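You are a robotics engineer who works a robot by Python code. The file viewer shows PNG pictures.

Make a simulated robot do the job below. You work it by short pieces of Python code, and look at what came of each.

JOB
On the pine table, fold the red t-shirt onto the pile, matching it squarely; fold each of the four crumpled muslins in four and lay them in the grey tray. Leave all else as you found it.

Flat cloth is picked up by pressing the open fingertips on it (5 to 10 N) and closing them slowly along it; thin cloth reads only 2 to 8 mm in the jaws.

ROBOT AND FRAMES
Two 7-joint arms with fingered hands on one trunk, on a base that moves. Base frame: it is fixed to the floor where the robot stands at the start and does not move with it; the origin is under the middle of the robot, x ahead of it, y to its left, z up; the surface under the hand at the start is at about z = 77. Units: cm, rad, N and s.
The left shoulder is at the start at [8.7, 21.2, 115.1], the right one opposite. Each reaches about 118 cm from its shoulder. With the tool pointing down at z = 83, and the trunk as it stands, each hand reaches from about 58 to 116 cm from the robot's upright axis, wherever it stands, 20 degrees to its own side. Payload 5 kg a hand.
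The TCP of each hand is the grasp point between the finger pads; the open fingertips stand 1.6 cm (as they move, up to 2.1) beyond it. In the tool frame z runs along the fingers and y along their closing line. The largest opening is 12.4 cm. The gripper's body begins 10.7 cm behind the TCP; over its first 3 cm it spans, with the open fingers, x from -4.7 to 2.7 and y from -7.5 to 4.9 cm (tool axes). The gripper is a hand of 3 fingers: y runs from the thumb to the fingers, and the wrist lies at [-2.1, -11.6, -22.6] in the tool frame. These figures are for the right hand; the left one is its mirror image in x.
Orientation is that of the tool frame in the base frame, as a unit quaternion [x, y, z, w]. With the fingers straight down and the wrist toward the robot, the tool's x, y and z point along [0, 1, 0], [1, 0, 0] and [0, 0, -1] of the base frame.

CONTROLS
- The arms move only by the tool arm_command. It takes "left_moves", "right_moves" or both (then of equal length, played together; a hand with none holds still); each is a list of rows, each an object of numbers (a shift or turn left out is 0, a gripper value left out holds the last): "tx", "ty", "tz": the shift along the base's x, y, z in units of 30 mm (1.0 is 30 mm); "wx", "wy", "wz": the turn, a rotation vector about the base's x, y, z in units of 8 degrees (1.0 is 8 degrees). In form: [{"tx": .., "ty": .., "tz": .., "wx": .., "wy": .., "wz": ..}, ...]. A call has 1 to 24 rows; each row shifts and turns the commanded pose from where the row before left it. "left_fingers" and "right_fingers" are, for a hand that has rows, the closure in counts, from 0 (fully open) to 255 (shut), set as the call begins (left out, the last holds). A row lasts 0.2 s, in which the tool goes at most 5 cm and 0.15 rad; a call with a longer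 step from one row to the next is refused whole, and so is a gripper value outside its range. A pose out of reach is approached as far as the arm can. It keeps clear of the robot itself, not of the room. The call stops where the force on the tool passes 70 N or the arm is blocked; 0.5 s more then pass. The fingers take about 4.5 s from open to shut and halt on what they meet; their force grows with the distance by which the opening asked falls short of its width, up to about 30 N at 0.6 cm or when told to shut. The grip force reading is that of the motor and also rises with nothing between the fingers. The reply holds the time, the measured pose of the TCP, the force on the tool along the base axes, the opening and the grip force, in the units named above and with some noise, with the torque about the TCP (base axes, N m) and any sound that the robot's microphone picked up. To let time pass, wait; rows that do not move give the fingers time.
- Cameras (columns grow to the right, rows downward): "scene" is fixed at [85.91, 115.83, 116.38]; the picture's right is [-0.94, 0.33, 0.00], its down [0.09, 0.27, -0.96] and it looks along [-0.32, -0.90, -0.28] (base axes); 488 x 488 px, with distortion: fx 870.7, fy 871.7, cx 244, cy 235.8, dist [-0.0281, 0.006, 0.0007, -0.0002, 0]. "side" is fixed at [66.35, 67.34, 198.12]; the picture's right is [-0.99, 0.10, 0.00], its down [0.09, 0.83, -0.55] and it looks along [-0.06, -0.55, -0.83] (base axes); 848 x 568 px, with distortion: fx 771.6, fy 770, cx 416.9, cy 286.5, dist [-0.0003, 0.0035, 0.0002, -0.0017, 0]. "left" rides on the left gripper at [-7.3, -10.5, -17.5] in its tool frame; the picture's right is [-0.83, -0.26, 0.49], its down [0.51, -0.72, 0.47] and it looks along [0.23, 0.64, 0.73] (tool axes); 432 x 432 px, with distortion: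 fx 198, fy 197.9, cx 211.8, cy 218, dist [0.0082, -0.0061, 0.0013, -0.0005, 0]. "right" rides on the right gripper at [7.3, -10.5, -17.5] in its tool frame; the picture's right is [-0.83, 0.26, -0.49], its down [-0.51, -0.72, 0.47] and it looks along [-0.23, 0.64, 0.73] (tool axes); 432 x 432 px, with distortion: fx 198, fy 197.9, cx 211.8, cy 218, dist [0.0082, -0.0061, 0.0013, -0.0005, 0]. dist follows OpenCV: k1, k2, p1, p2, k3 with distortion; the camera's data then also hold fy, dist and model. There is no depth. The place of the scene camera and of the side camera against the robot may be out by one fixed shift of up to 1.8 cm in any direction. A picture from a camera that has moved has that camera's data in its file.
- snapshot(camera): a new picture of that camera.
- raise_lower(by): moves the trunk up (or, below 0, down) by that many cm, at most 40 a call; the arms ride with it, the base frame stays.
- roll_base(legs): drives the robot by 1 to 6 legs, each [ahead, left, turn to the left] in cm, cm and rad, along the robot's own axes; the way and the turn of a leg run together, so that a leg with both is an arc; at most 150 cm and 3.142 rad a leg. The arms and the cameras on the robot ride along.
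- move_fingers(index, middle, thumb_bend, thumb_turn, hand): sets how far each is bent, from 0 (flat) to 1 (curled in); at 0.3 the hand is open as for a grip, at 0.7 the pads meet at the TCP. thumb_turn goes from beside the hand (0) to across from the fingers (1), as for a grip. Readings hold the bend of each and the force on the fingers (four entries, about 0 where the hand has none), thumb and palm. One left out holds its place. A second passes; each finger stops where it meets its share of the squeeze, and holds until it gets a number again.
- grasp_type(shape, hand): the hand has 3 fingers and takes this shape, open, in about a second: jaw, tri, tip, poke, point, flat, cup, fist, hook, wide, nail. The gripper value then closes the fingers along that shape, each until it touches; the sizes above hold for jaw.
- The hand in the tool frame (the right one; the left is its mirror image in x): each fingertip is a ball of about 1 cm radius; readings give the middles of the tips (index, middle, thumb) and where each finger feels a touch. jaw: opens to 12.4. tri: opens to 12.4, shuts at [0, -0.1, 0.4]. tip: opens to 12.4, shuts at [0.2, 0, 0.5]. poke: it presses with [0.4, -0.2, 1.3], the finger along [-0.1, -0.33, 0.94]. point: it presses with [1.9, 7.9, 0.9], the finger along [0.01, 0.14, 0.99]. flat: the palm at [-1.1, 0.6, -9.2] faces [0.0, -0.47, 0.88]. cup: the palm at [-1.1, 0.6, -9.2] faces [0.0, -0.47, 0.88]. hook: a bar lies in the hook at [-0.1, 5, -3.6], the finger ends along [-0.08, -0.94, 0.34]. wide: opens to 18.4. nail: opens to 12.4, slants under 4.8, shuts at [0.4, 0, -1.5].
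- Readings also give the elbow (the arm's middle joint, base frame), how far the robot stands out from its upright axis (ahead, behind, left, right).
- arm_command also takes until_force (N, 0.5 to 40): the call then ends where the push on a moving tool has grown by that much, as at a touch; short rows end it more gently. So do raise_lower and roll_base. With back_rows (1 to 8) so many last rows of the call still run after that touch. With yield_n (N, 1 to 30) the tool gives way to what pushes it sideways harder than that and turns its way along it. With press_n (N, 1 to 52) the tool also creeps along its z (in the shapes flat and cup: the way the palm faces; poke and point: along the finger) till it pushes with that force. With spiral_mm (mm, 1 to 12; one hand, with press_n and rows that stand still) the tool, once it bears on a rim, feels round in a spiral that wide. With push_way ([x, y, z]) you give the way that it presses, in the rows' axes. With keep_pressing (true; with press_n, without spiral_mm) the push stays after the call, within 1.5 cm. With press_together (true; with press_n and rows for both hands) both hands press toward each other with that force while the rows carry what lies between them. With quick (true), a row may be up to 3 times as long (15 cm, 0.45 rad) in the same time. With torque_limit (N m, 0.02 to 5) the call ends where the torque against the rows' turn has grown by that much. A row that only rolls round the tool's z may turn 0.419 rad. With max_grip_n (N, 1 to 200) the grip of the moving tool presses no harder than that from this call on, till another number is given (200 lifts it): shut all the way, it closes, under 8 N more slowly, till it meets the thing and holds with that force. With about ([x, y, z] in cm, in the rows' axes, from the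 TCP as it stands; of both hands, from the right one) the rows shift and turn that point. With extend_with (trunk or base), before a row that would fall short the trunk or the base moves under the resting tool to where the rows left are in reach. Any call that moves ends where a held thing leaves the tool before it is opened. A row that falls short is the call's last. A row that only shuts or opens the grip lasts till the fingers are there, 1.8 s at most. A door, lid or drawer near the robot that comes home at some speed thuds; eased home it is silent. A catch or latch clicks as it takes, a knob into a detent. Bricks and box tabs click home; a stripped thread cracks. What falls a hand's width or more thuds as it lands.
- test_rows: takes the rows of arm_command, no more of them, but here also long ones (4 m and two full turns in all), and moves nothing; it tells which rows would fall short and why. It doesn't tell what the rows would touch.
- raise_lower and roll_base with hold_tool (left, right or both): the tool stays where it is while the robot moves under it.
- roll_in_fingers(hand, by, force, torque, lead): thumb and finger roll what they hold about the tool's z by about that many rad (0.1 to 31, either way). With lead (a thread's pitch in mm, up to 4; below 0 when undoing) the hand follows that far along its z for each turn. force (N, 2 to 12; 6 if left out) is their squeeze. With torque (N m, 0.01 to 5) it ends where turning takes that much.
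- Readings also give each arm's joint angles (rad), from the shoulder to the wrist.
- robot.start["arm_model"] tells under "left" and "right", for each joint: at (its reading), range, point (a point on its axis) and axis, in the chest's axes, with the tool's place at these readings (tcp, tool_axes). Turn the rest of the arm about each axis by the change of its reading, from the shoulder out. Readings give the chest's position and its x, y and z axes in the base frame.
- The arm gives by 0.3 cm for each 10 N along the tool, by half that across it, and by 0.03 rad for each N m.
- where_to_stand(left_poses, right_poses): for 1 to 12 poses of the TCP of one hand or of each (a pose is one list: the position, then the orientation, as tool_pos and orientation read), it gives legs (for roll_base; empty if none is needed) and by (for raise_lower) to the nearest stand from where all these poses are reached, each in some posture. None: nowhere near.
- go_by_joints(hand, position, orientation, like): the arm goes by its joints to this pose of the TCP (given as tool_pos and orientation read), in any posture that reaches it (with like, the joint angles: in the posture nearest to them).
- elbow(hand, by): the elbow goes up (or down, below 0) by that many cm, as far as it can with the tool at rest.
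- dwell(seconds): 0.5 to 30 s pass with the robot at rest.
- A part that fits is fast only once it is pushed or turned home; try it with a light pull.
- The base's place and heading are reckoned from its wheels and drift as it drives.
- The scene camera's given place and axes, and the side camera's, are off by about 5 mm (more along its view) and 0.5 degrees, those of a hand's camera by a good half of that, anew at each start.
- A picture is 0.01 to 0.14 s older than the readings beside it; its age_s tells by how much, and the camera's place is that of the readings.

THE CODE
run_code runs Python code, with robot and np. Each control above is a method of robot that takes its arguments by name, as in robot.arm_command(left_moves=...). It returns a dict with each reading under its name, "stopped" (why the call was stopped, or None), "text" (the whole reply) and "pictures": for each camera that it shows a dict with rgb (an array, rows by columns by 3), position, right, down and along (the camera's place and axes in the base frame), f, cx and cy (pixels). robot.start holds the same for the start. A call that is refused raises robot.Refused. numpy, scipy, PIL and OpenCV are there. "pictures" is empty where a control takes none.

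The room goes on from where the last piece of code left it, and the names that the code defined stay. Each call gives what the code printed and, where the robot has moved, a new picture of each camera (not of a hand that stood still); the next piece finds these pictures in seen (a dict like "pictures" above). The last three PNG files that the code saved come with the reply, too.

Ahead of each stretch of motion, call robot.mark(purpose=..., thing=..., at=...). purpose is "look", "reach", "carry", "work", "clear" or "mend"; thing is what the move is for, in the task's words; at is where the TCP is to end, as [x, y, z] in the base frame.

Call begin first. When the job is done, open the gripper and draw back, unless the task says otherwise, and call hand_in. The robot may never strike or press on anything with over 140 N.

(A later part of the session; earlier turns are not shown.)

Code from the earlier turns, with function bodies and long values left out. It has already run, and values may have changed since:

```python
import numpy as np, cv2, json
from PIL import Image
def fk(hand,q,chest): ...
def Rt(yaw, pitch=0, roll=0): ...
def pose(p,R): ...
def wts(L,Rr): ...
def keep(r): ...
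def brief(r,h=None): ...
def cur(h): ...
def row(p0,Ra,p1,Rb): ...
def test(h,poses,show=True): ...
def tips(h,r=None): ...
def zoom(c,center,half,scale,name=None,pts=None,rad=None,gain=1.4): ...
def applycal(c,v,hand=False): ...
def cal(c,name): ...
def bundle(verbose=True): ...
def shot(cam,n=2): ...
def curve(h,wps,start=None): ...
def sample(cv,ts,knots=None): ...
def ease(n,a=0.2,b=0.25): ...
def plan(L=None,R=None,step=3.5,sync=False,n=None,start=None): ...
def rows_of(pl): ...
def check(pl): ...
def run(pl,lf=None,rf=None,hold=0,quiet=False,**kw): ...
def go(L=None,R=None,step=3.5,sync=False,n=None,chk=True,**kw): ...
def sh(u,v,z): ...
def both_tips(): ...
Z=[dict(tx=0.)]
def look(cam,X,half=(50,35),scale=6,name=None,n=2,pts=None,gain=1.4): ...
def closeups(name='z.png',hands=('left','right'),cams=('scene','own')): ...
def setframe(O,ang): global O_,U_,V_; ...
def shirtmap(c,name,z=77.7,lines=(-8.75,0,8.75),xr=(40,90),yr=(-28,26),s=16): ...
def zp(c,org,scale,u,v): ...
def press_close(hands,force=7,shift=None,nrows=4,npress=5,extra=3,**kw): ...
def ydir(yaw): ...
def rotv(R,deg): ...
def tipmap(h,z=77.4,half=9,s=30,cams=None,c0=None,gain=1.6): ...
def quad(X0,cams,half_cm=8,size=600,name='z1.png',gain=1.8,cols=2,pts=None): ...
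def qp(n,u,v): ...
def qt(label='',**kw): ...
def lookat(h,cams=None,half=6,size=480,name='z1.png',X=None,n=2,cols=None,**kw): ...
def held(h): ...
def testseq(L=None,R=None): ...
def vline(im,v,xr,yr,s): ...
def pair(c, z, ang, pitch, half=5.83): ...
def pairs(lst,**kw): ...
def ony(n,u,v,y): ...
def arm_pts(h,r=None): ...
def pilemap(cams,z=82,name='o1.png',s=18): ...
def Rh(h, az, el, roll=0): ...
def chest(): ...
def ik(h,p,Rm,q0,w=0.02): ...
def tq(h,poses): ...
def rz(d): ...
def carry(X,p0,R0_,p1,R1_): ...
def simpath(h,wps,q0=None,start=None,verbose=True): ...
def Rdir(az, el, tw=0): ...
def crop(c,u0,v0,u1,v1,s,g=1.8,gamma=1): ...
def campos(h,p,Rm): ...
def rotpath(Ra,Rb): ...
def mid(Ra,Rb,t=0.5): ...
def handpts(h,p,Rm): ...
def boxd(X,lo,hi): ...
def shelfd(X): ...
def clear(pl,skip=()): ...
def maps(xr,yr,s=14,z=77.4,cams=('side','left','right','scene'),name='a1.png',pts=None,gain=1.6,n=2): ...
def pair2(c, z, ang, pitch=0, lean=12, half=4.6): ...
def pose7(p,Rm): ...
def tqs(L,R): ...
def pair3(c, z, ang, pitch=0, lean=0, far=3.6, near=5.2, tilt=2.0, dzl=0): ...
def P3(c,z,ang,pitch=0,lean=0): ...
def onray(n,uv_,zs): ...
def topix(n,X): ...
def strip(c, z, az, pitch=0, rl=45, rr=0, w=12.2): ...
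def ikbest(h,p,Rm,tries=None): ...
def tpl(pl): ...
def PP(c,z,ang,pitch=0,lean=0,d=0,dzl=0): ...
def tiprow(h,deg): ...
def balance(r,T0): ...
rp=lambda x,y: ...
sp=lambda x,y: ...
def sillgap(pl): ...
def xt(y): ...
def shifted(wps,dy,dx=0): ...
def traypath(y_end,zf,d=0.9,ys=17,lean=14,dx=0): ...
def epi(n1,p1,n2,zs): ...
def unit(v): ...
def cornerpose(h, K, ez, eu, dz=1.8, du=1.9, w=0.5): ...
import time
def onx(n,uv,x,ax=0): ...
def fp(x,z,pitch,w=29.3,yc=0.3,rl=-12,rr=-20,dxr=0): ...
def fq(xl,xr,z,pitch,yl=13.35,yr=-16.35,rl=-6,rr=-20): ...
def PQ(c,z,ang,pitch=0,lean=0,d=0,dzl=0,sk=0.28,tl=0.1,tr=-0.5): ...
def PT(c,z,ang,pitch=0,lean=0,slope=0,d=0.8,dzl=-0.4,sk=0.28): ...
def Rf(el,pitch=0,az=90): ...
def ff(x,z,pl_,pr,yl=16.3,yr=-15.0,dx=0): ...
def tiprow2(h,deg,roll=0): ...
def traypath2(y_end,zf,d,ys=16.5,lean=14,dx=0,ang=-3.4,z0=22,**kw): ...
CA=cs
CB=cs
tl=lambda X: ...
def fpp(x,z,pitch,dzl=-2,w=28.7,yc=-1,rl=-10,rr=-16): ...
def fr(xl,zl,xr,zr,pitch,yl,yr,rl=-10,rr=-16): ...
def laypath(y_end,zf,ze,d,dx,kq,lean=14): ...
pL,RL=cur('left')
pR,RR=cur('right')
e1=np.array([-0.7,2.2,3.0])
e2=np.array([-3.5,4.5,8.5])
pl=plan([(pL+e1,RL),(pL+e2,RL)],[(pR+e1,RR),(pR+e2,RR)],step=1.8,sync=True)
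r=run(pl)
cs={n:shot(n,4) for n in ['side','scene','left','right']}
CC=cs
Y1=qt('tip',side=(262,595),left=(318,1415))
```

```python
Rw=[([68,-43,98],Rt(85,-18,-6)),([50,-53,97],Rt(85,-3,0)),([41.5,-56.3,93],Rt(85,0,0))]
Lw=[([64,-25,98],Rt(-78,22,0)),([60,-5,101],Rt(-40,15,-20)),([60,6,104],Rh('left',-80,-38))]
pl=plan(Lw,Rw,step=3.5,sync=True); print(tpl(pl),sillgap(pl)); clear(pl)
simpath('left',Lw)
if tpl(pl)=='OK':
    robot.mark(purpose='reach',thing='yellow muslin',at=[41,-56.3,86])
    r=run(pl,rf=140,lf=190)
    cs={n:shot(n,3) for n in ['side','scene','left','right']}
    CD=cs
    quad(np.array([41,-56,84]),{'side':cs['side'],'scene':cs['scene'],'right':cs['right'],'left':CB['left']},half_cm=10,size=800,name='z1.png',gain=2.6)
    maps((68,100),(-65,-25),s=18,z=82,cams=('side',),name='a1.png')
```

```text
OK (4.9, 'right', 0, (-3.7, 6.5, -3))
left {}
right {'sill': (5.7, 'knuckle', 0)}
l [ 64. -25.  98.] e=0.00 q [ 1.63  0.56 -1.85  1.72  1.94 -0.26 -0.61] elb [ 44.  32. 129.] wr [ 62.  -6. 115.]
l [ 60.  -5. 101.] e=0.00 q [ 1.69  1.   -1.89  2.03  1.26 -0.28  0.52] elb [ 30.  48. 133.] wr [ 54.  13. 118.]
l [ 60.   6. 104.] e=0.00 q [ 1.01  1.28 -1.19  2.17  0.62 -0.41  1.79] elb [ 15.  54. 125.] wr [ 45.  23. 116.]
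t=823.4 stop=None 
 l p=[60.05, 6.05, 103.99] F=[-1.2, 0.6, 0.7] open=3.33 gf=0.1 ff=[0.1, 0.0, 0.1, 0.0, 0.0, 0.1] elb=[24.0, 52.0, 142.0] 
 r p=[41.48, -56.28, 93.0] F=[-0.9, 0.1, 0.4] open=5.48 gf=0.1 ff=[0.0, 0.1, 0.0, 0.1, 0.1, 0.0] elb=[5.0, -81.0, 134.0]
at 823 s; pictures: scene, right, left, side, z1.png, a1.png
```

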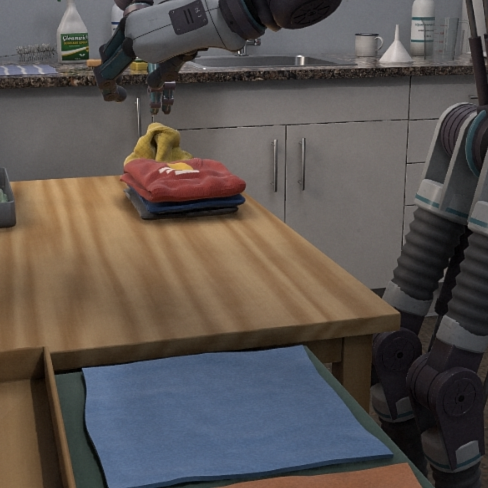

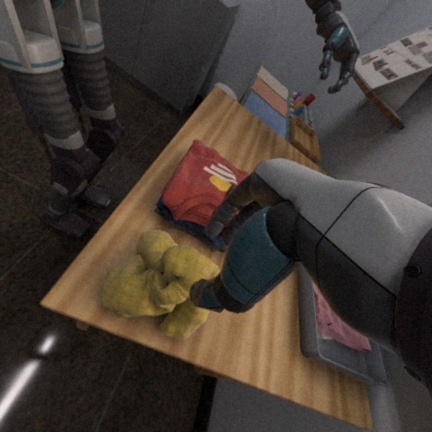

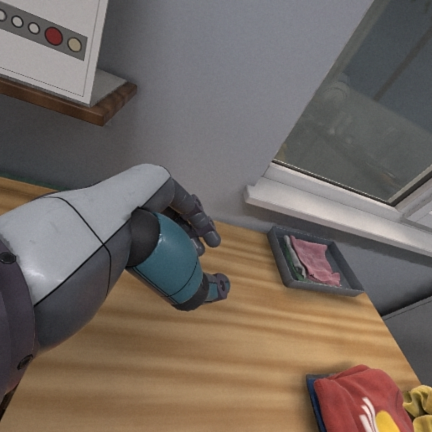

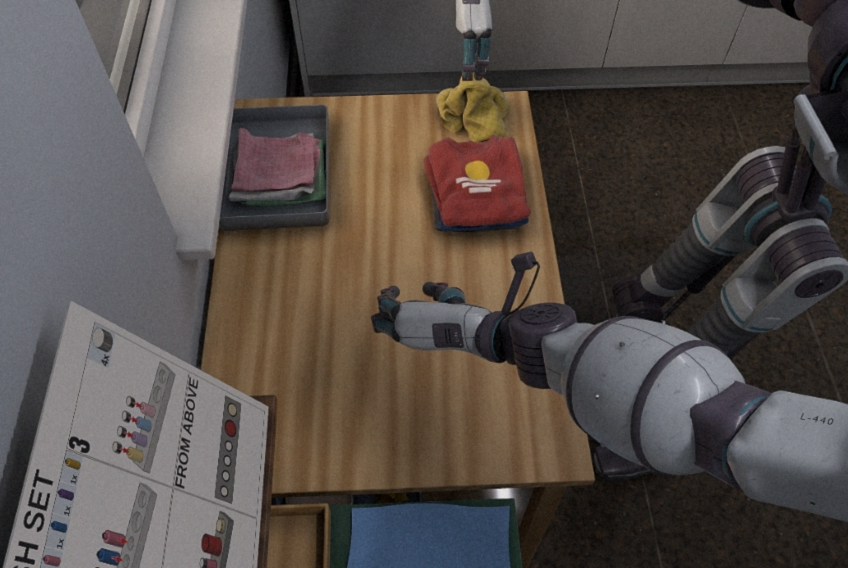

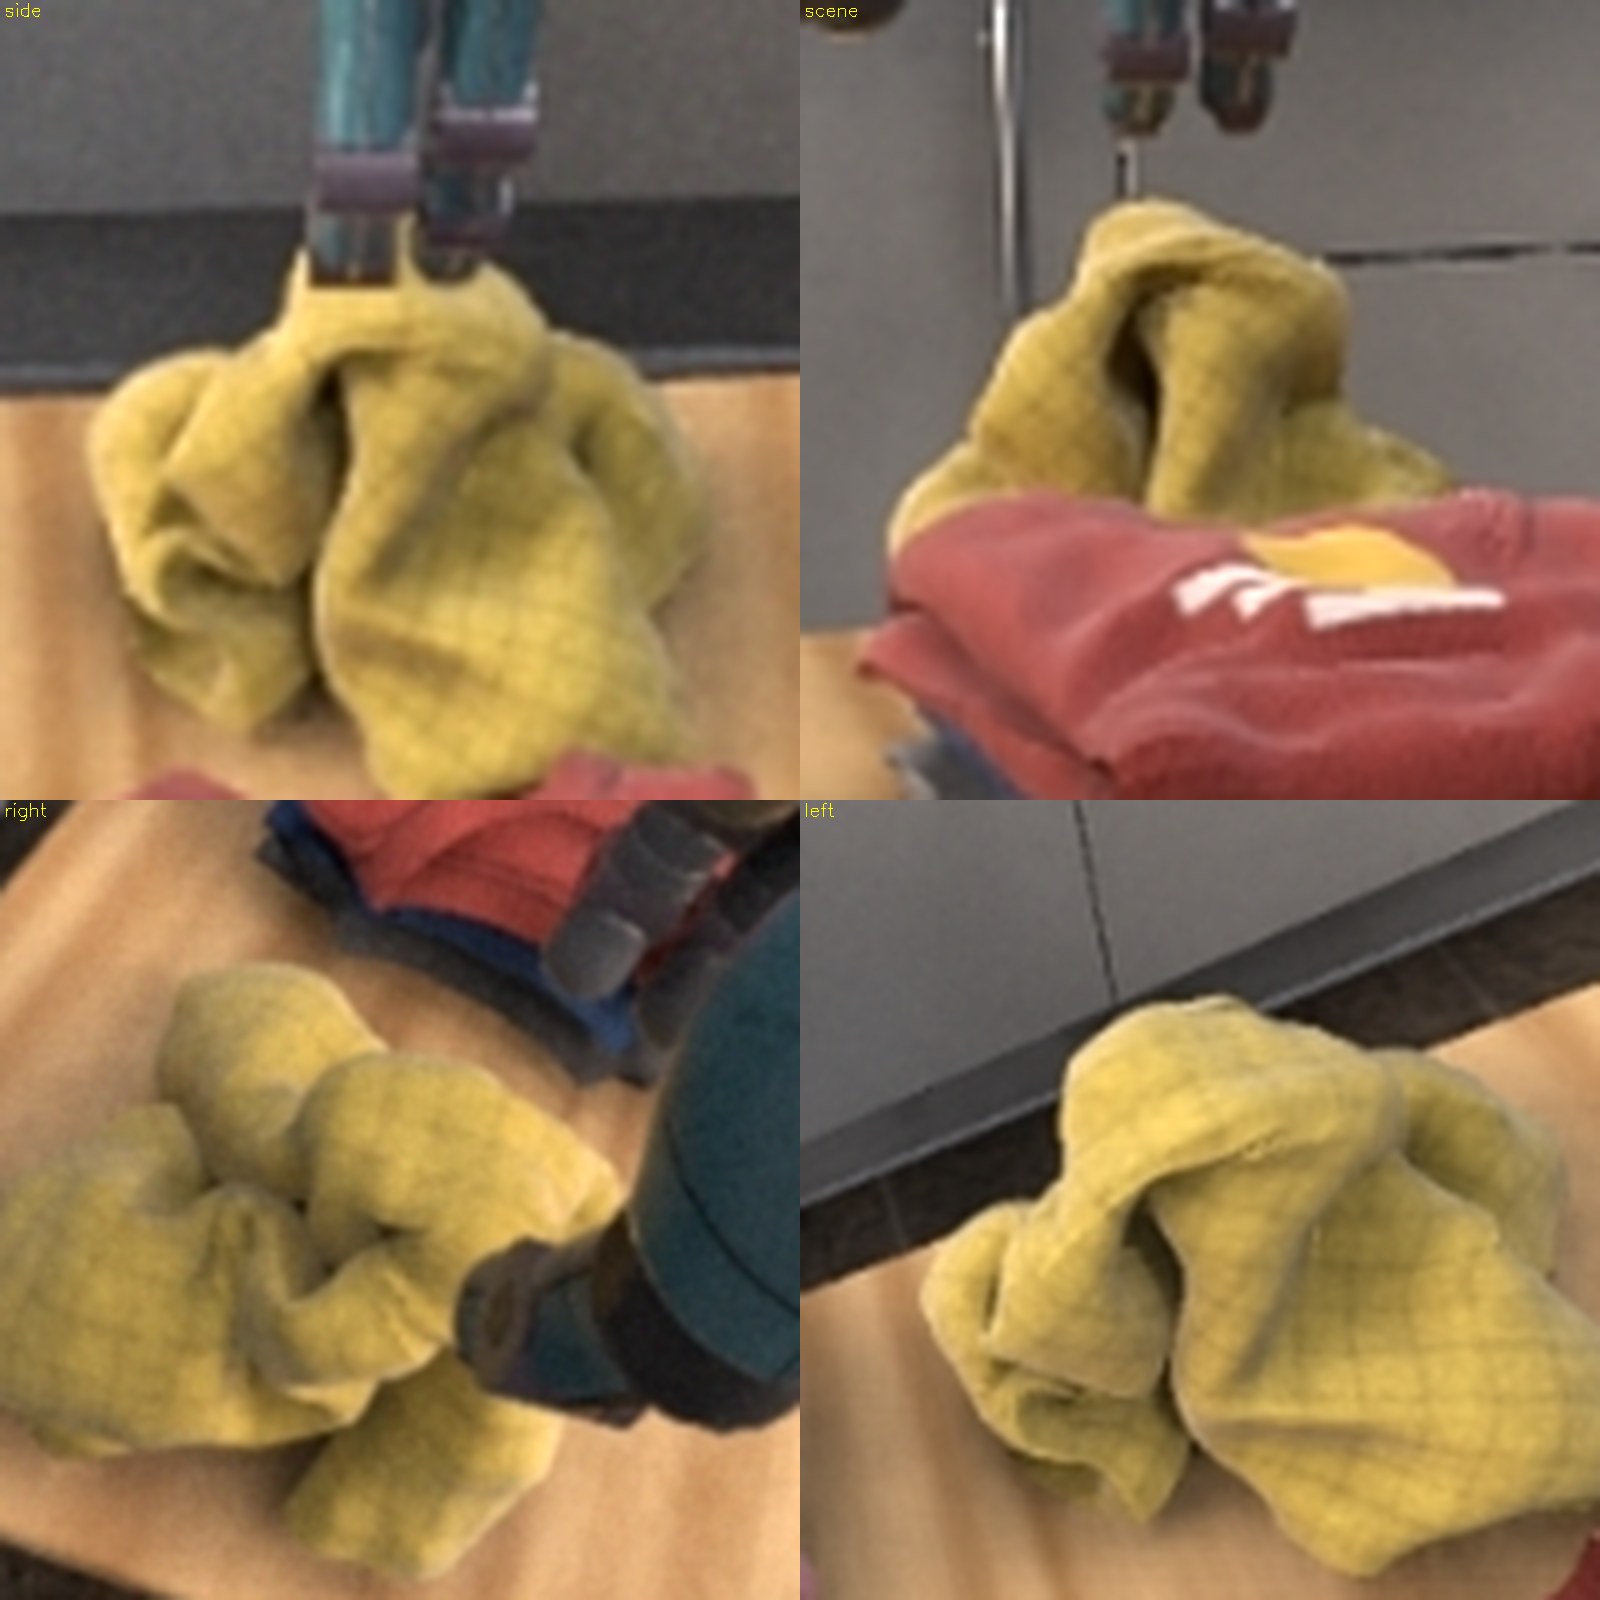

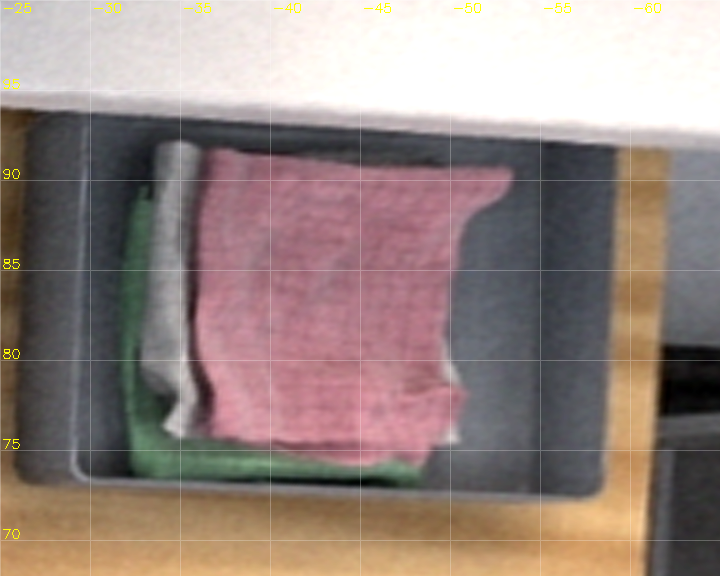

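```python
print(cur('left'),cur('right'))
C={n:shot(n,3) for n in ('scene','side','right')}
quad([41,-56,83],C,14,600,'q.png')
```

```text
(array([ 60.05,   6.05, 103.99]), array([[-0.11090731,  0.98495392,  0.13253429],
       [ 0.60547756,  0.17271583, -0.77689521],
       [-0.78809676, -0.00591682, -0.61552294]])) (array([ 41.48, -56.28,  93.  ]), array([[-0.99679076,  0.07993886, -0.00423764],
       [ 0.07996287,  0.99678076, -0.00583625],
       [ 0.00375745, -0.00615638, -0.99997399]]))
at 823 s; pictures: q.png
```

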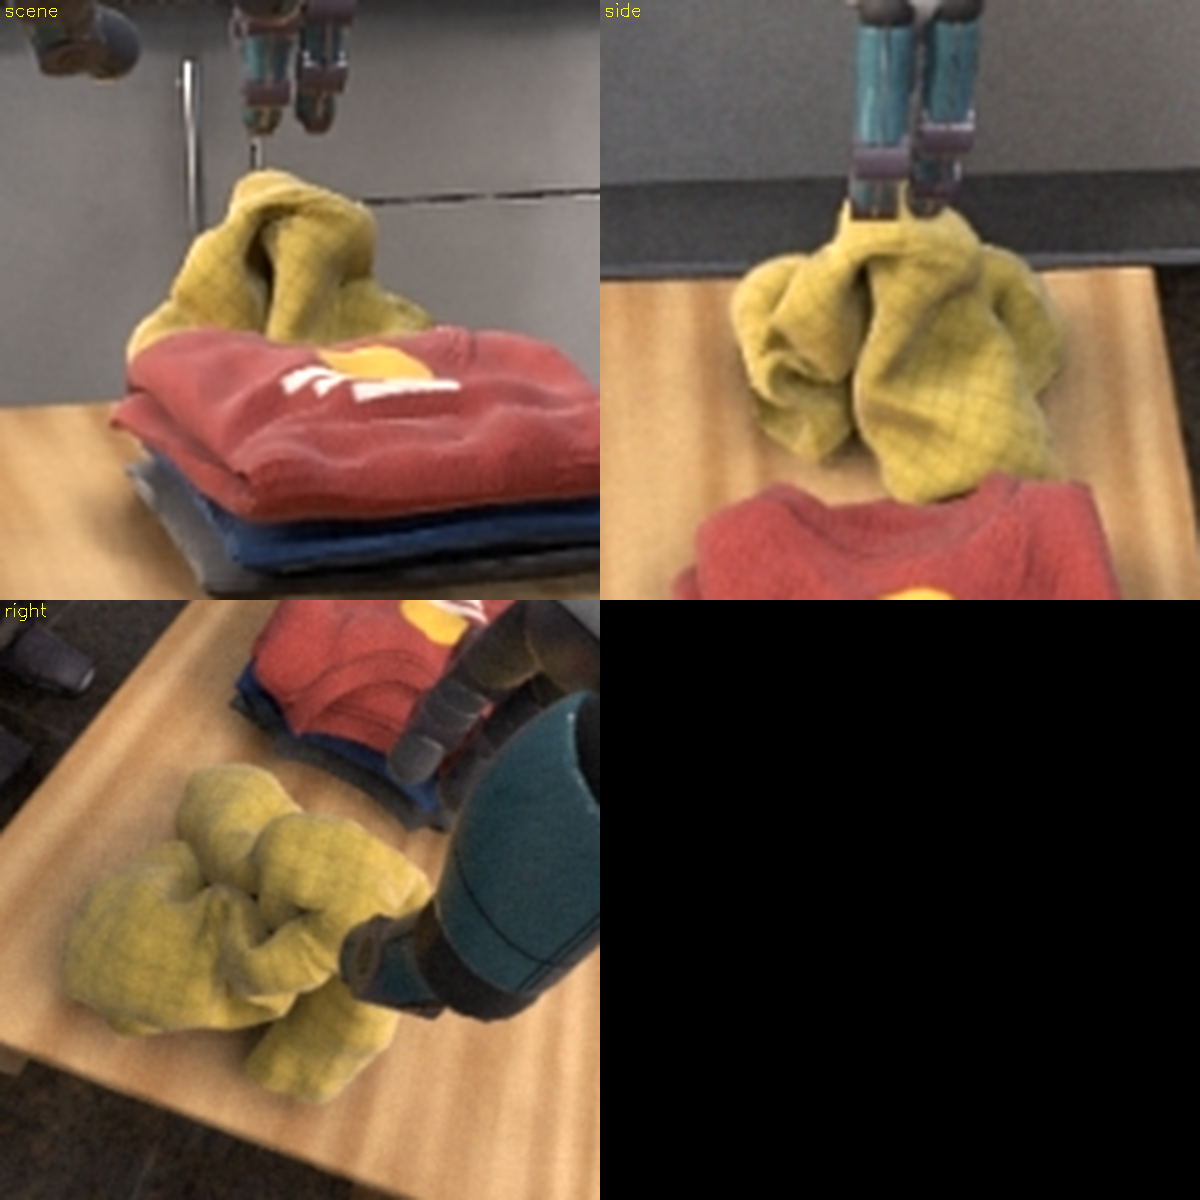

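```python
robot.mark(purpose='reach',thing='yellow muslin',at=[41.2,-56.5,85.8])
r=go(R=[([41.2,-56.5,85.8],Rt(85,0,0))],step=2.0)
r=keep(robot.arm_command(right_moves=Z*7,right_fingers=255)); brief(r,'right')
C={n:shot(n,2) for n in ('scene','side','right')}
quad([41,-56,83],C,14,500,'q.png',cols=3)
```

```text
t=824.8 stop=None 
 r p=[41.19, -56.52, 85.73] F=[-0.6, -0.1, 0.8] open=5.48 gf=0.0 ff=[0.2, 0.1, 0.0, 0.0, 0.0, 0.1] elb=[8.0, -81.0, 134.0]
t=829.0 stop=None 
 r p=[41.18, -56.5, 85.76] F=[-0.5, -0.1, 0.7] open=0.00 gf=30.2 ff=[0.0, 0.0, 0.0, 0.0, 0.0, 0.1] elb=[8.0, -81.0, 134.0]
at 829 s; pictures: scene, right, side, q.png
```

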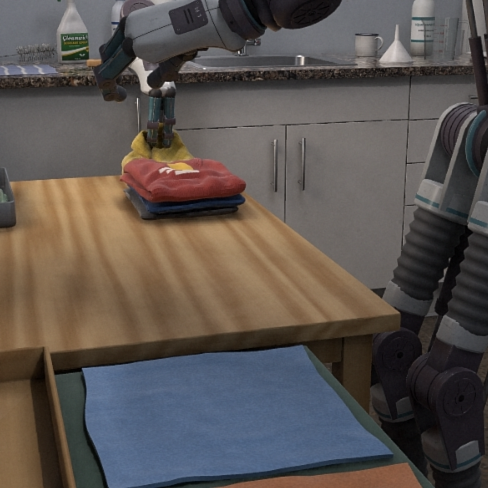

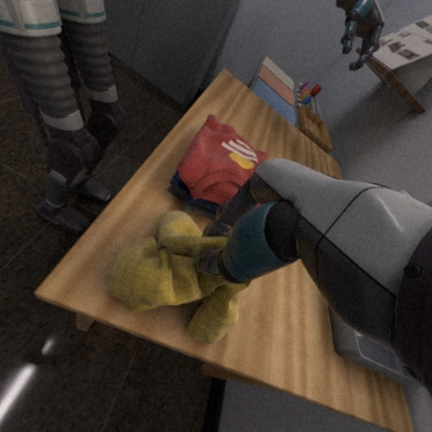

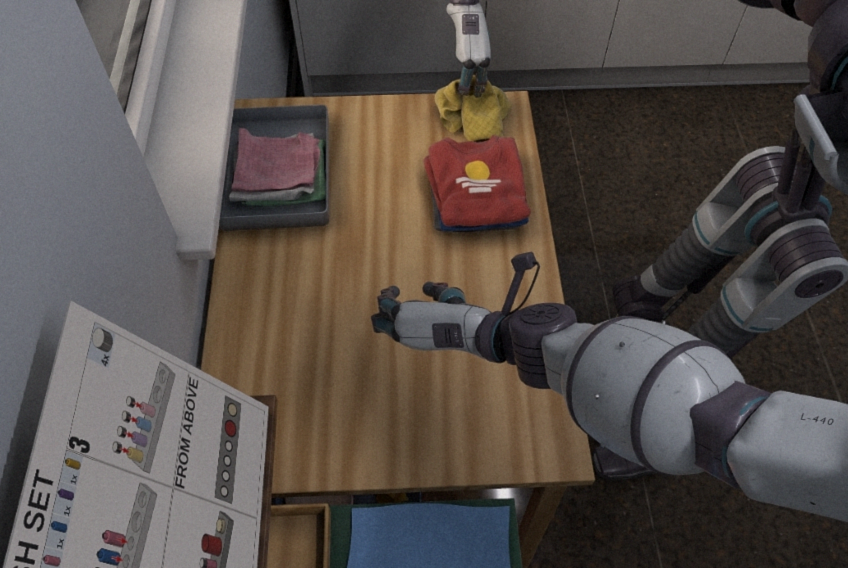

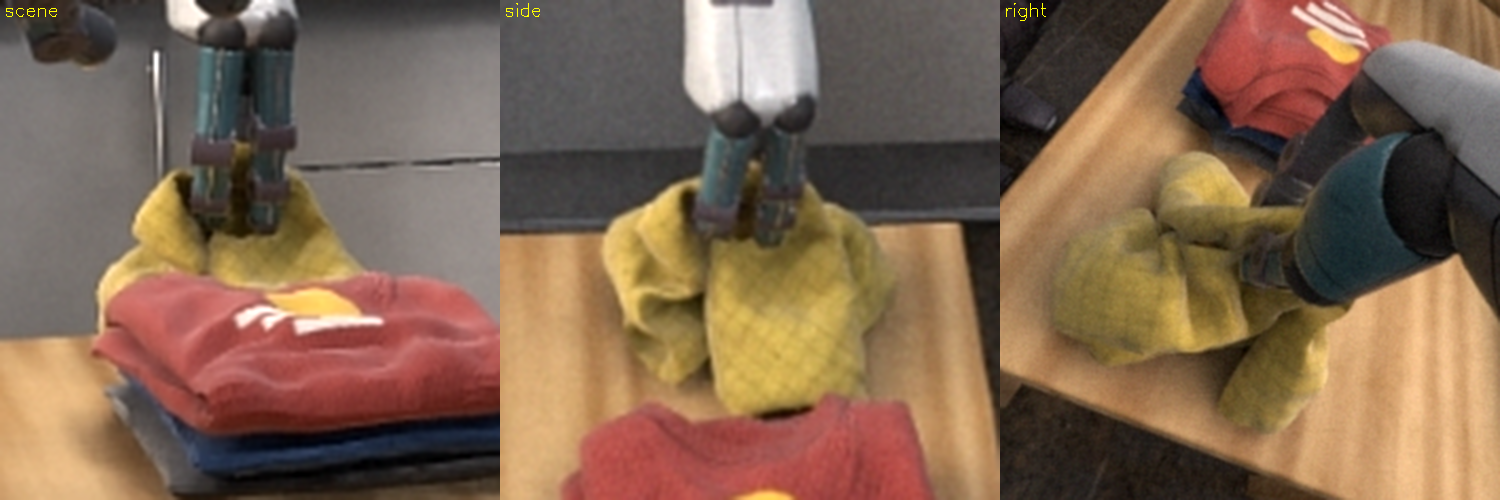

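```python
W=[([41.6,-56.8,100],Rt(85,0,0)),([45,-56.5,118],Rt(85,0,0)),([55,-46,126],Rt(85,0,0)),([60,-14,125],Rt(85,0,0))]
pl=plan(R=W,step=3.8); print(tpl(pl)); clear(pl)
robot.mark(purpose='carry',thing='yellow muslin',at=[60,-14,125])
if tpl(pl)=='OK':
    r=run(pl); time.sleep(2.5)
    C={n:shot(n,2) for n in ('scene','side','left','right')}
    quad([60,-14,110],C,22,700,'q.png')
```

```text
OK
right {'pile': (7.6, 'knuckle', 0)}
t=836.4 stop=None 
 r p=[60.04, -13.95, 125.09] F=[-0.4, -0.1, 0.6] open=0.00 gf=30.1 ff=[0.0, 0.0, 0.0, 0.1, 0.0, 0.0] elb=[38.0, -63.0, 147.0]
at 838 s; pictures: scene, right, side, q.png
```

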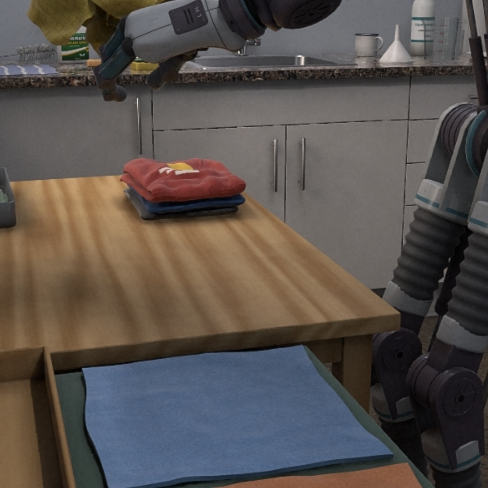

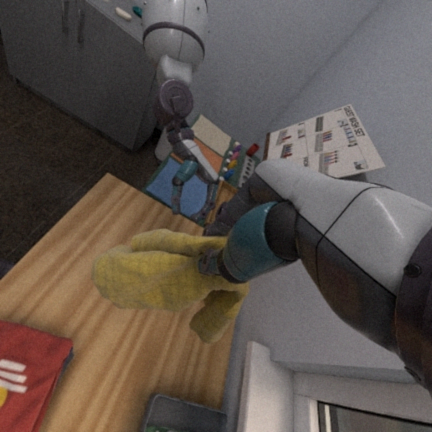

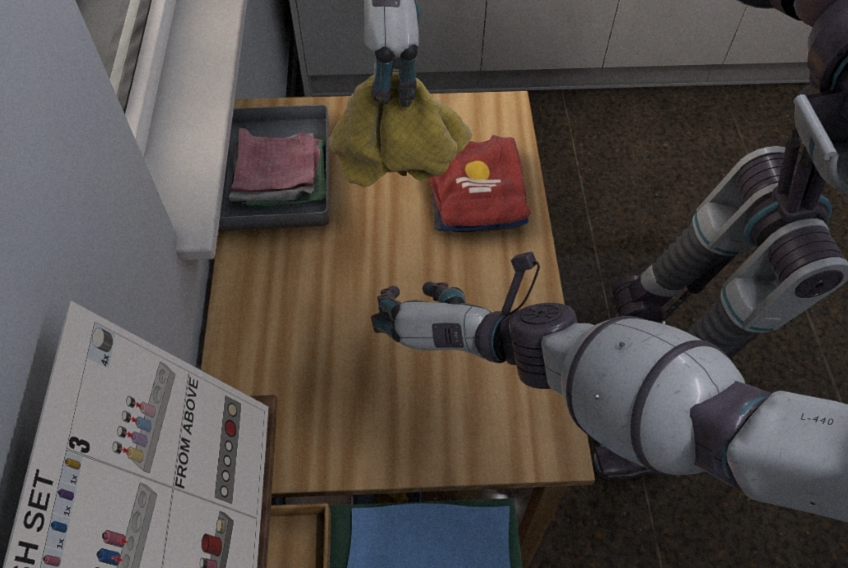

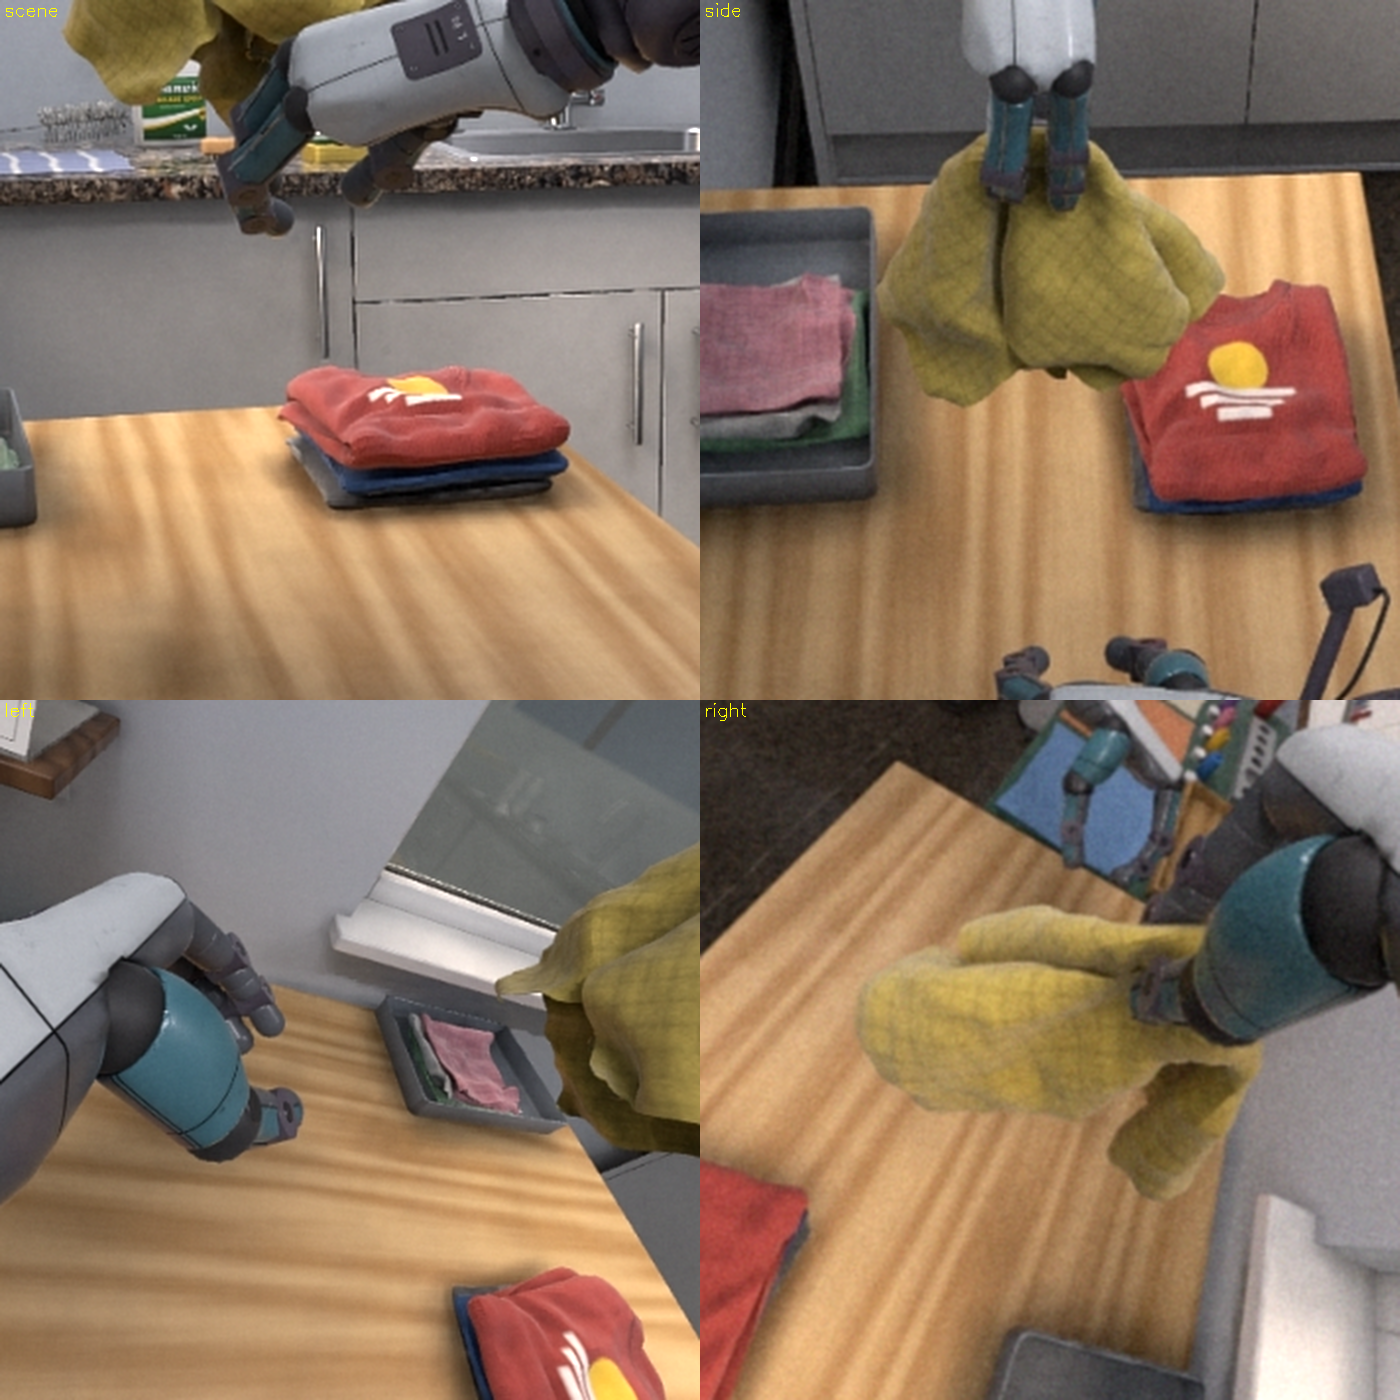

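```python
C={n:shot(n,5) for n in ('scene','side','left','right')}
quad([60,-14,114],C,14,800,'q.png')
Image.fromarray(np.clip(cv2.resize(C['left']['rgb'],None,fx=2.5,fy=2.5,interpolation=cv2.INTER_LANCZOS4)*1.6,0,255).astype(np.uint8)).save('l.png')
```

```text
at 838 s; pictures: q.png, l.png
```

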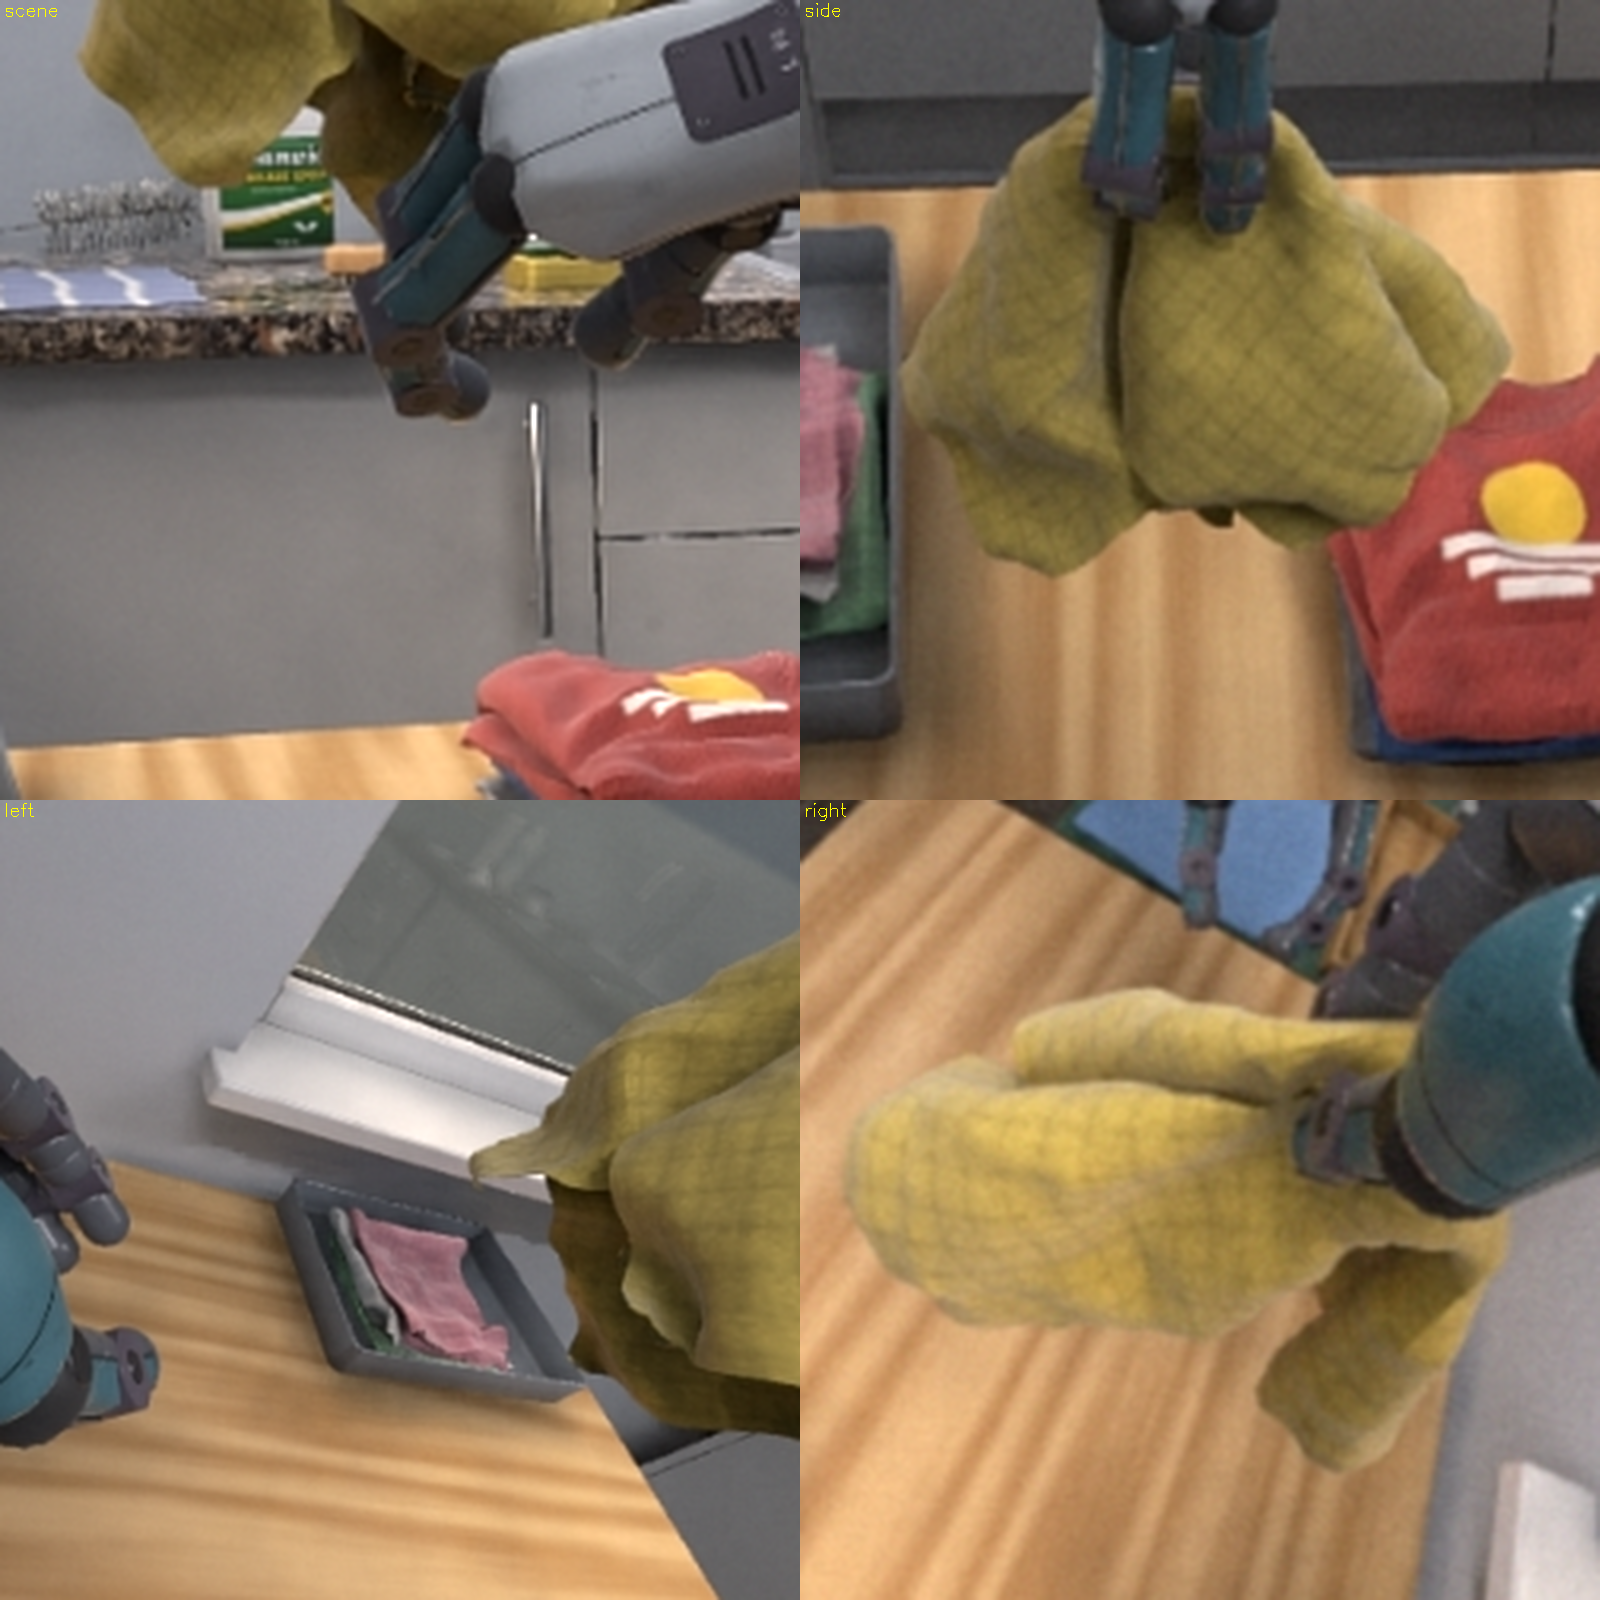

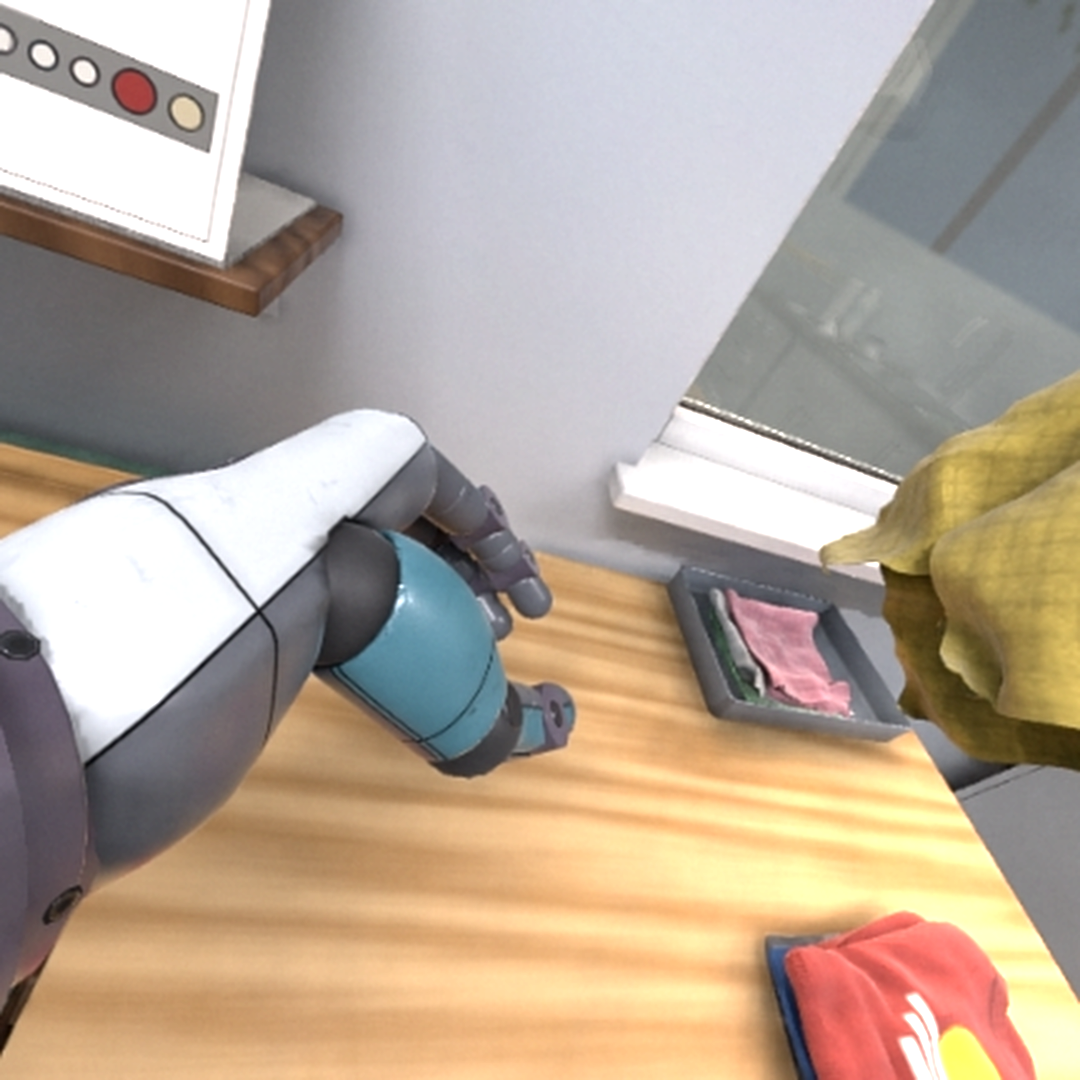

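```python
A=qt('tip',scene=(205,186),side=(1055,575),left=(472,1165))
B=qt('2nd',scene=(160,162),side=(987,555))
Cc=qt('3rd',scene=(130,115),side=(950,440))
D=qt('4th',scene=(80,60),side=(903,375))
E=qt('5th',scene=(315,95),side=(1150,510),left=(555,1180))
G=cur('right')[0]
for X in (A,B,Cc,D,E): print(np.linalg.norm(X-G).round(1))
quad(A+[0,0,2],{k:C[k] for k in ('scene','side','left')},6,600,'q.png',cols=3,pts=np.array([A,B,Cc,D,E]))
```

```text
tip [ 66.72 -12.05 107.78] [0.77 1.02 0.33]
2nd [ 68.46 -12.92 108.34] [0.39 0.39]
3rd [ 69.16 -17.21 109.78] [0.09 0.09]
4th [ 70.61 -18.81 111.63] [0.08 0.08]
5th [ 63.11 -11.77 110.72] [0.53 0.98 0.54]
18.7
18.8
18.1
17.8
14.9
at 838 s; pictures: q.png
```

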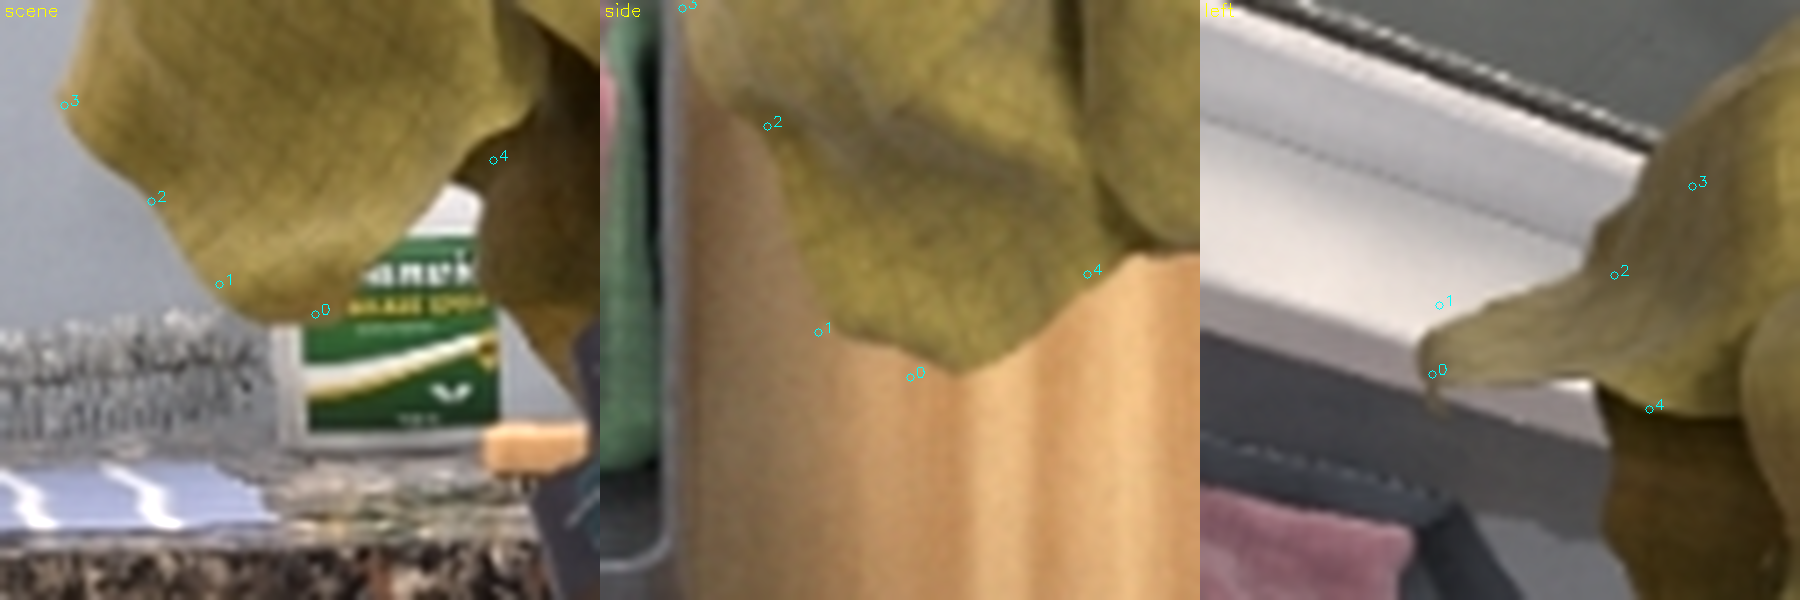

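```python
for p in [(830,335),(957,375),(1060,295),(1135,255),(765,130)]:
    print(p); 
    for (X,a),(X2,b) in zip(epi('side',p,'scene',[106,107,108,109,110,111,112]),epi('side',p,'left',[106,107,108,109,110,111,112])): print('   ',X,a,b)
print(C['left']['position'])
for az in (-55,-70,-85):
    for el in (-15,0,15,30):
        print(az,el,tq('left',[([66,-12,110],Rh('left',az,el))])[:60])
```

```text
(830, 335)
    [68.3, -14.9, 106.0] [220.0, 397.0] [1432.0, 399.0]
    [68.3, -14.0, 107.0] [225.0, 350.0] [1436.0, 363.0]
    [68.2, -13.1, 108.0] [229.0, 301.0] [1440.0, 325.0]
    [68.2, -12.2, 109.0] [234.0, 252.0] [1444.0, 285.0]
    [68.2, -11.3, 110.0] [239.0, 202.0] [1449.0, 243.0]
    [68.2, -10.5, 111.0] [245.0, 151.0] [1453.0, 197.0]
    [68.1, -9.6, 112.0] [250.0, 99.0] [1459.0, 149.0]
(957, 375)
    [65.8, -13.6, 106.0] [355.0, 399.0] [1446.0, 475.0]
    [65.8, -12.7, 107.0] [359.0, 352.0] [1451.0, 438.0]
    [65.8, -11.8, 108.0] [364.0, 303.0] [1455.0, 399.0]
    [65.8, -10.9, 109.0] [368.0, 254.0] [1460.0, 357.0]
    [65.8, -10.1, 110.0] [373.0, 203.0] [1465.0, 313.0]
    [65.8, -9.2, 111.0] [378.0, 152.0] [1471.0, 265.0]
    [65.8, -8.3, 112.0] [383.0, 100.0] [1477.0, 215.0]
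(1060, 295)
    [63.6, -15.5, 106.0] [450.0, 390.0] [1573.0, 573.0]
    [63.6, -14.6, 107.0] [454.0, 343.0] [1580.0, 537.0]
    [63.6, -13.7, 108.0] [458.0, 296.0] [1588.0, 499.0]
    [63.6, -12.8, 109.0] [462.0, 247.0] [1596.0, 458.0]
    [63.7, -11.9, 110.0] [466.0, 198.0] [1604.0, 414.0]
    [63.7, -11.0, 111.0] [471.0, 148.0] [1613.0, 367.0]
    [63.7, -10.1, 112.0] [475.0, 97.0] [1623.0, 317.0]
(1135, 255)
    [61.9, -16.4, 106.0] [520.0, 385.0] [1654.0, 646.0]
    [62.0, -15.5, 107.0] [524.0, 339.0] [1663.0, 610.0]
    [62.0, -14.6, 108.0] [528.0, 292.0] [1672.0, 572.0]
    [62.1, -13.7, 109.0] [532.0, 244.0] [1682.0, 532.0]
    [62.1, -12.8, 110.0] [536.0, 195.0] [1693.0, 488.0]
    [62.1, -11.9, 111.0] [540.0, 146.0] [1705.0, 442.0]
    [62.2, -11.0, 112.0] [544.0, 95.0] [1717.0, 392.0]
(765, 130)
    [69.3, -20.7, 106.0] [132.0, 379.0] [1586.0, 408.0]
    [69.3, -19.7, 107.0] [137.0, 333.0] [1592.0, 375.0]
    [69.3, -18.8, 108.0] [142.0, 286.0] [1598.0, 340.0]
    [69.2, -17.8, 109.0] [147.0, 239.0] [1605.0, 303.0]
    [69.2, -16.9, 110.0] [152.0, 191.0] [1612.0, 264.0]
    [69.2, -15.9, 111.0] [157.0, 142.0] [1620.0, 223.0]
    [69.1, -15.0, 112.0] [162.0, 92.0] [1628.0, 179.0]
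[ 48.05606552  14.06274534 121.12727264]
-55 -15 OK
-55 0 OK
-55 15 OK
-55 30 OK
-70 -15 OK
-70 0 OK
-70 15 OK
-70 30 OK
-85 -15 OK
-85 0 OK
-85 15 OK
-85 30 OK
at 838 s; pictures: scene, side
```

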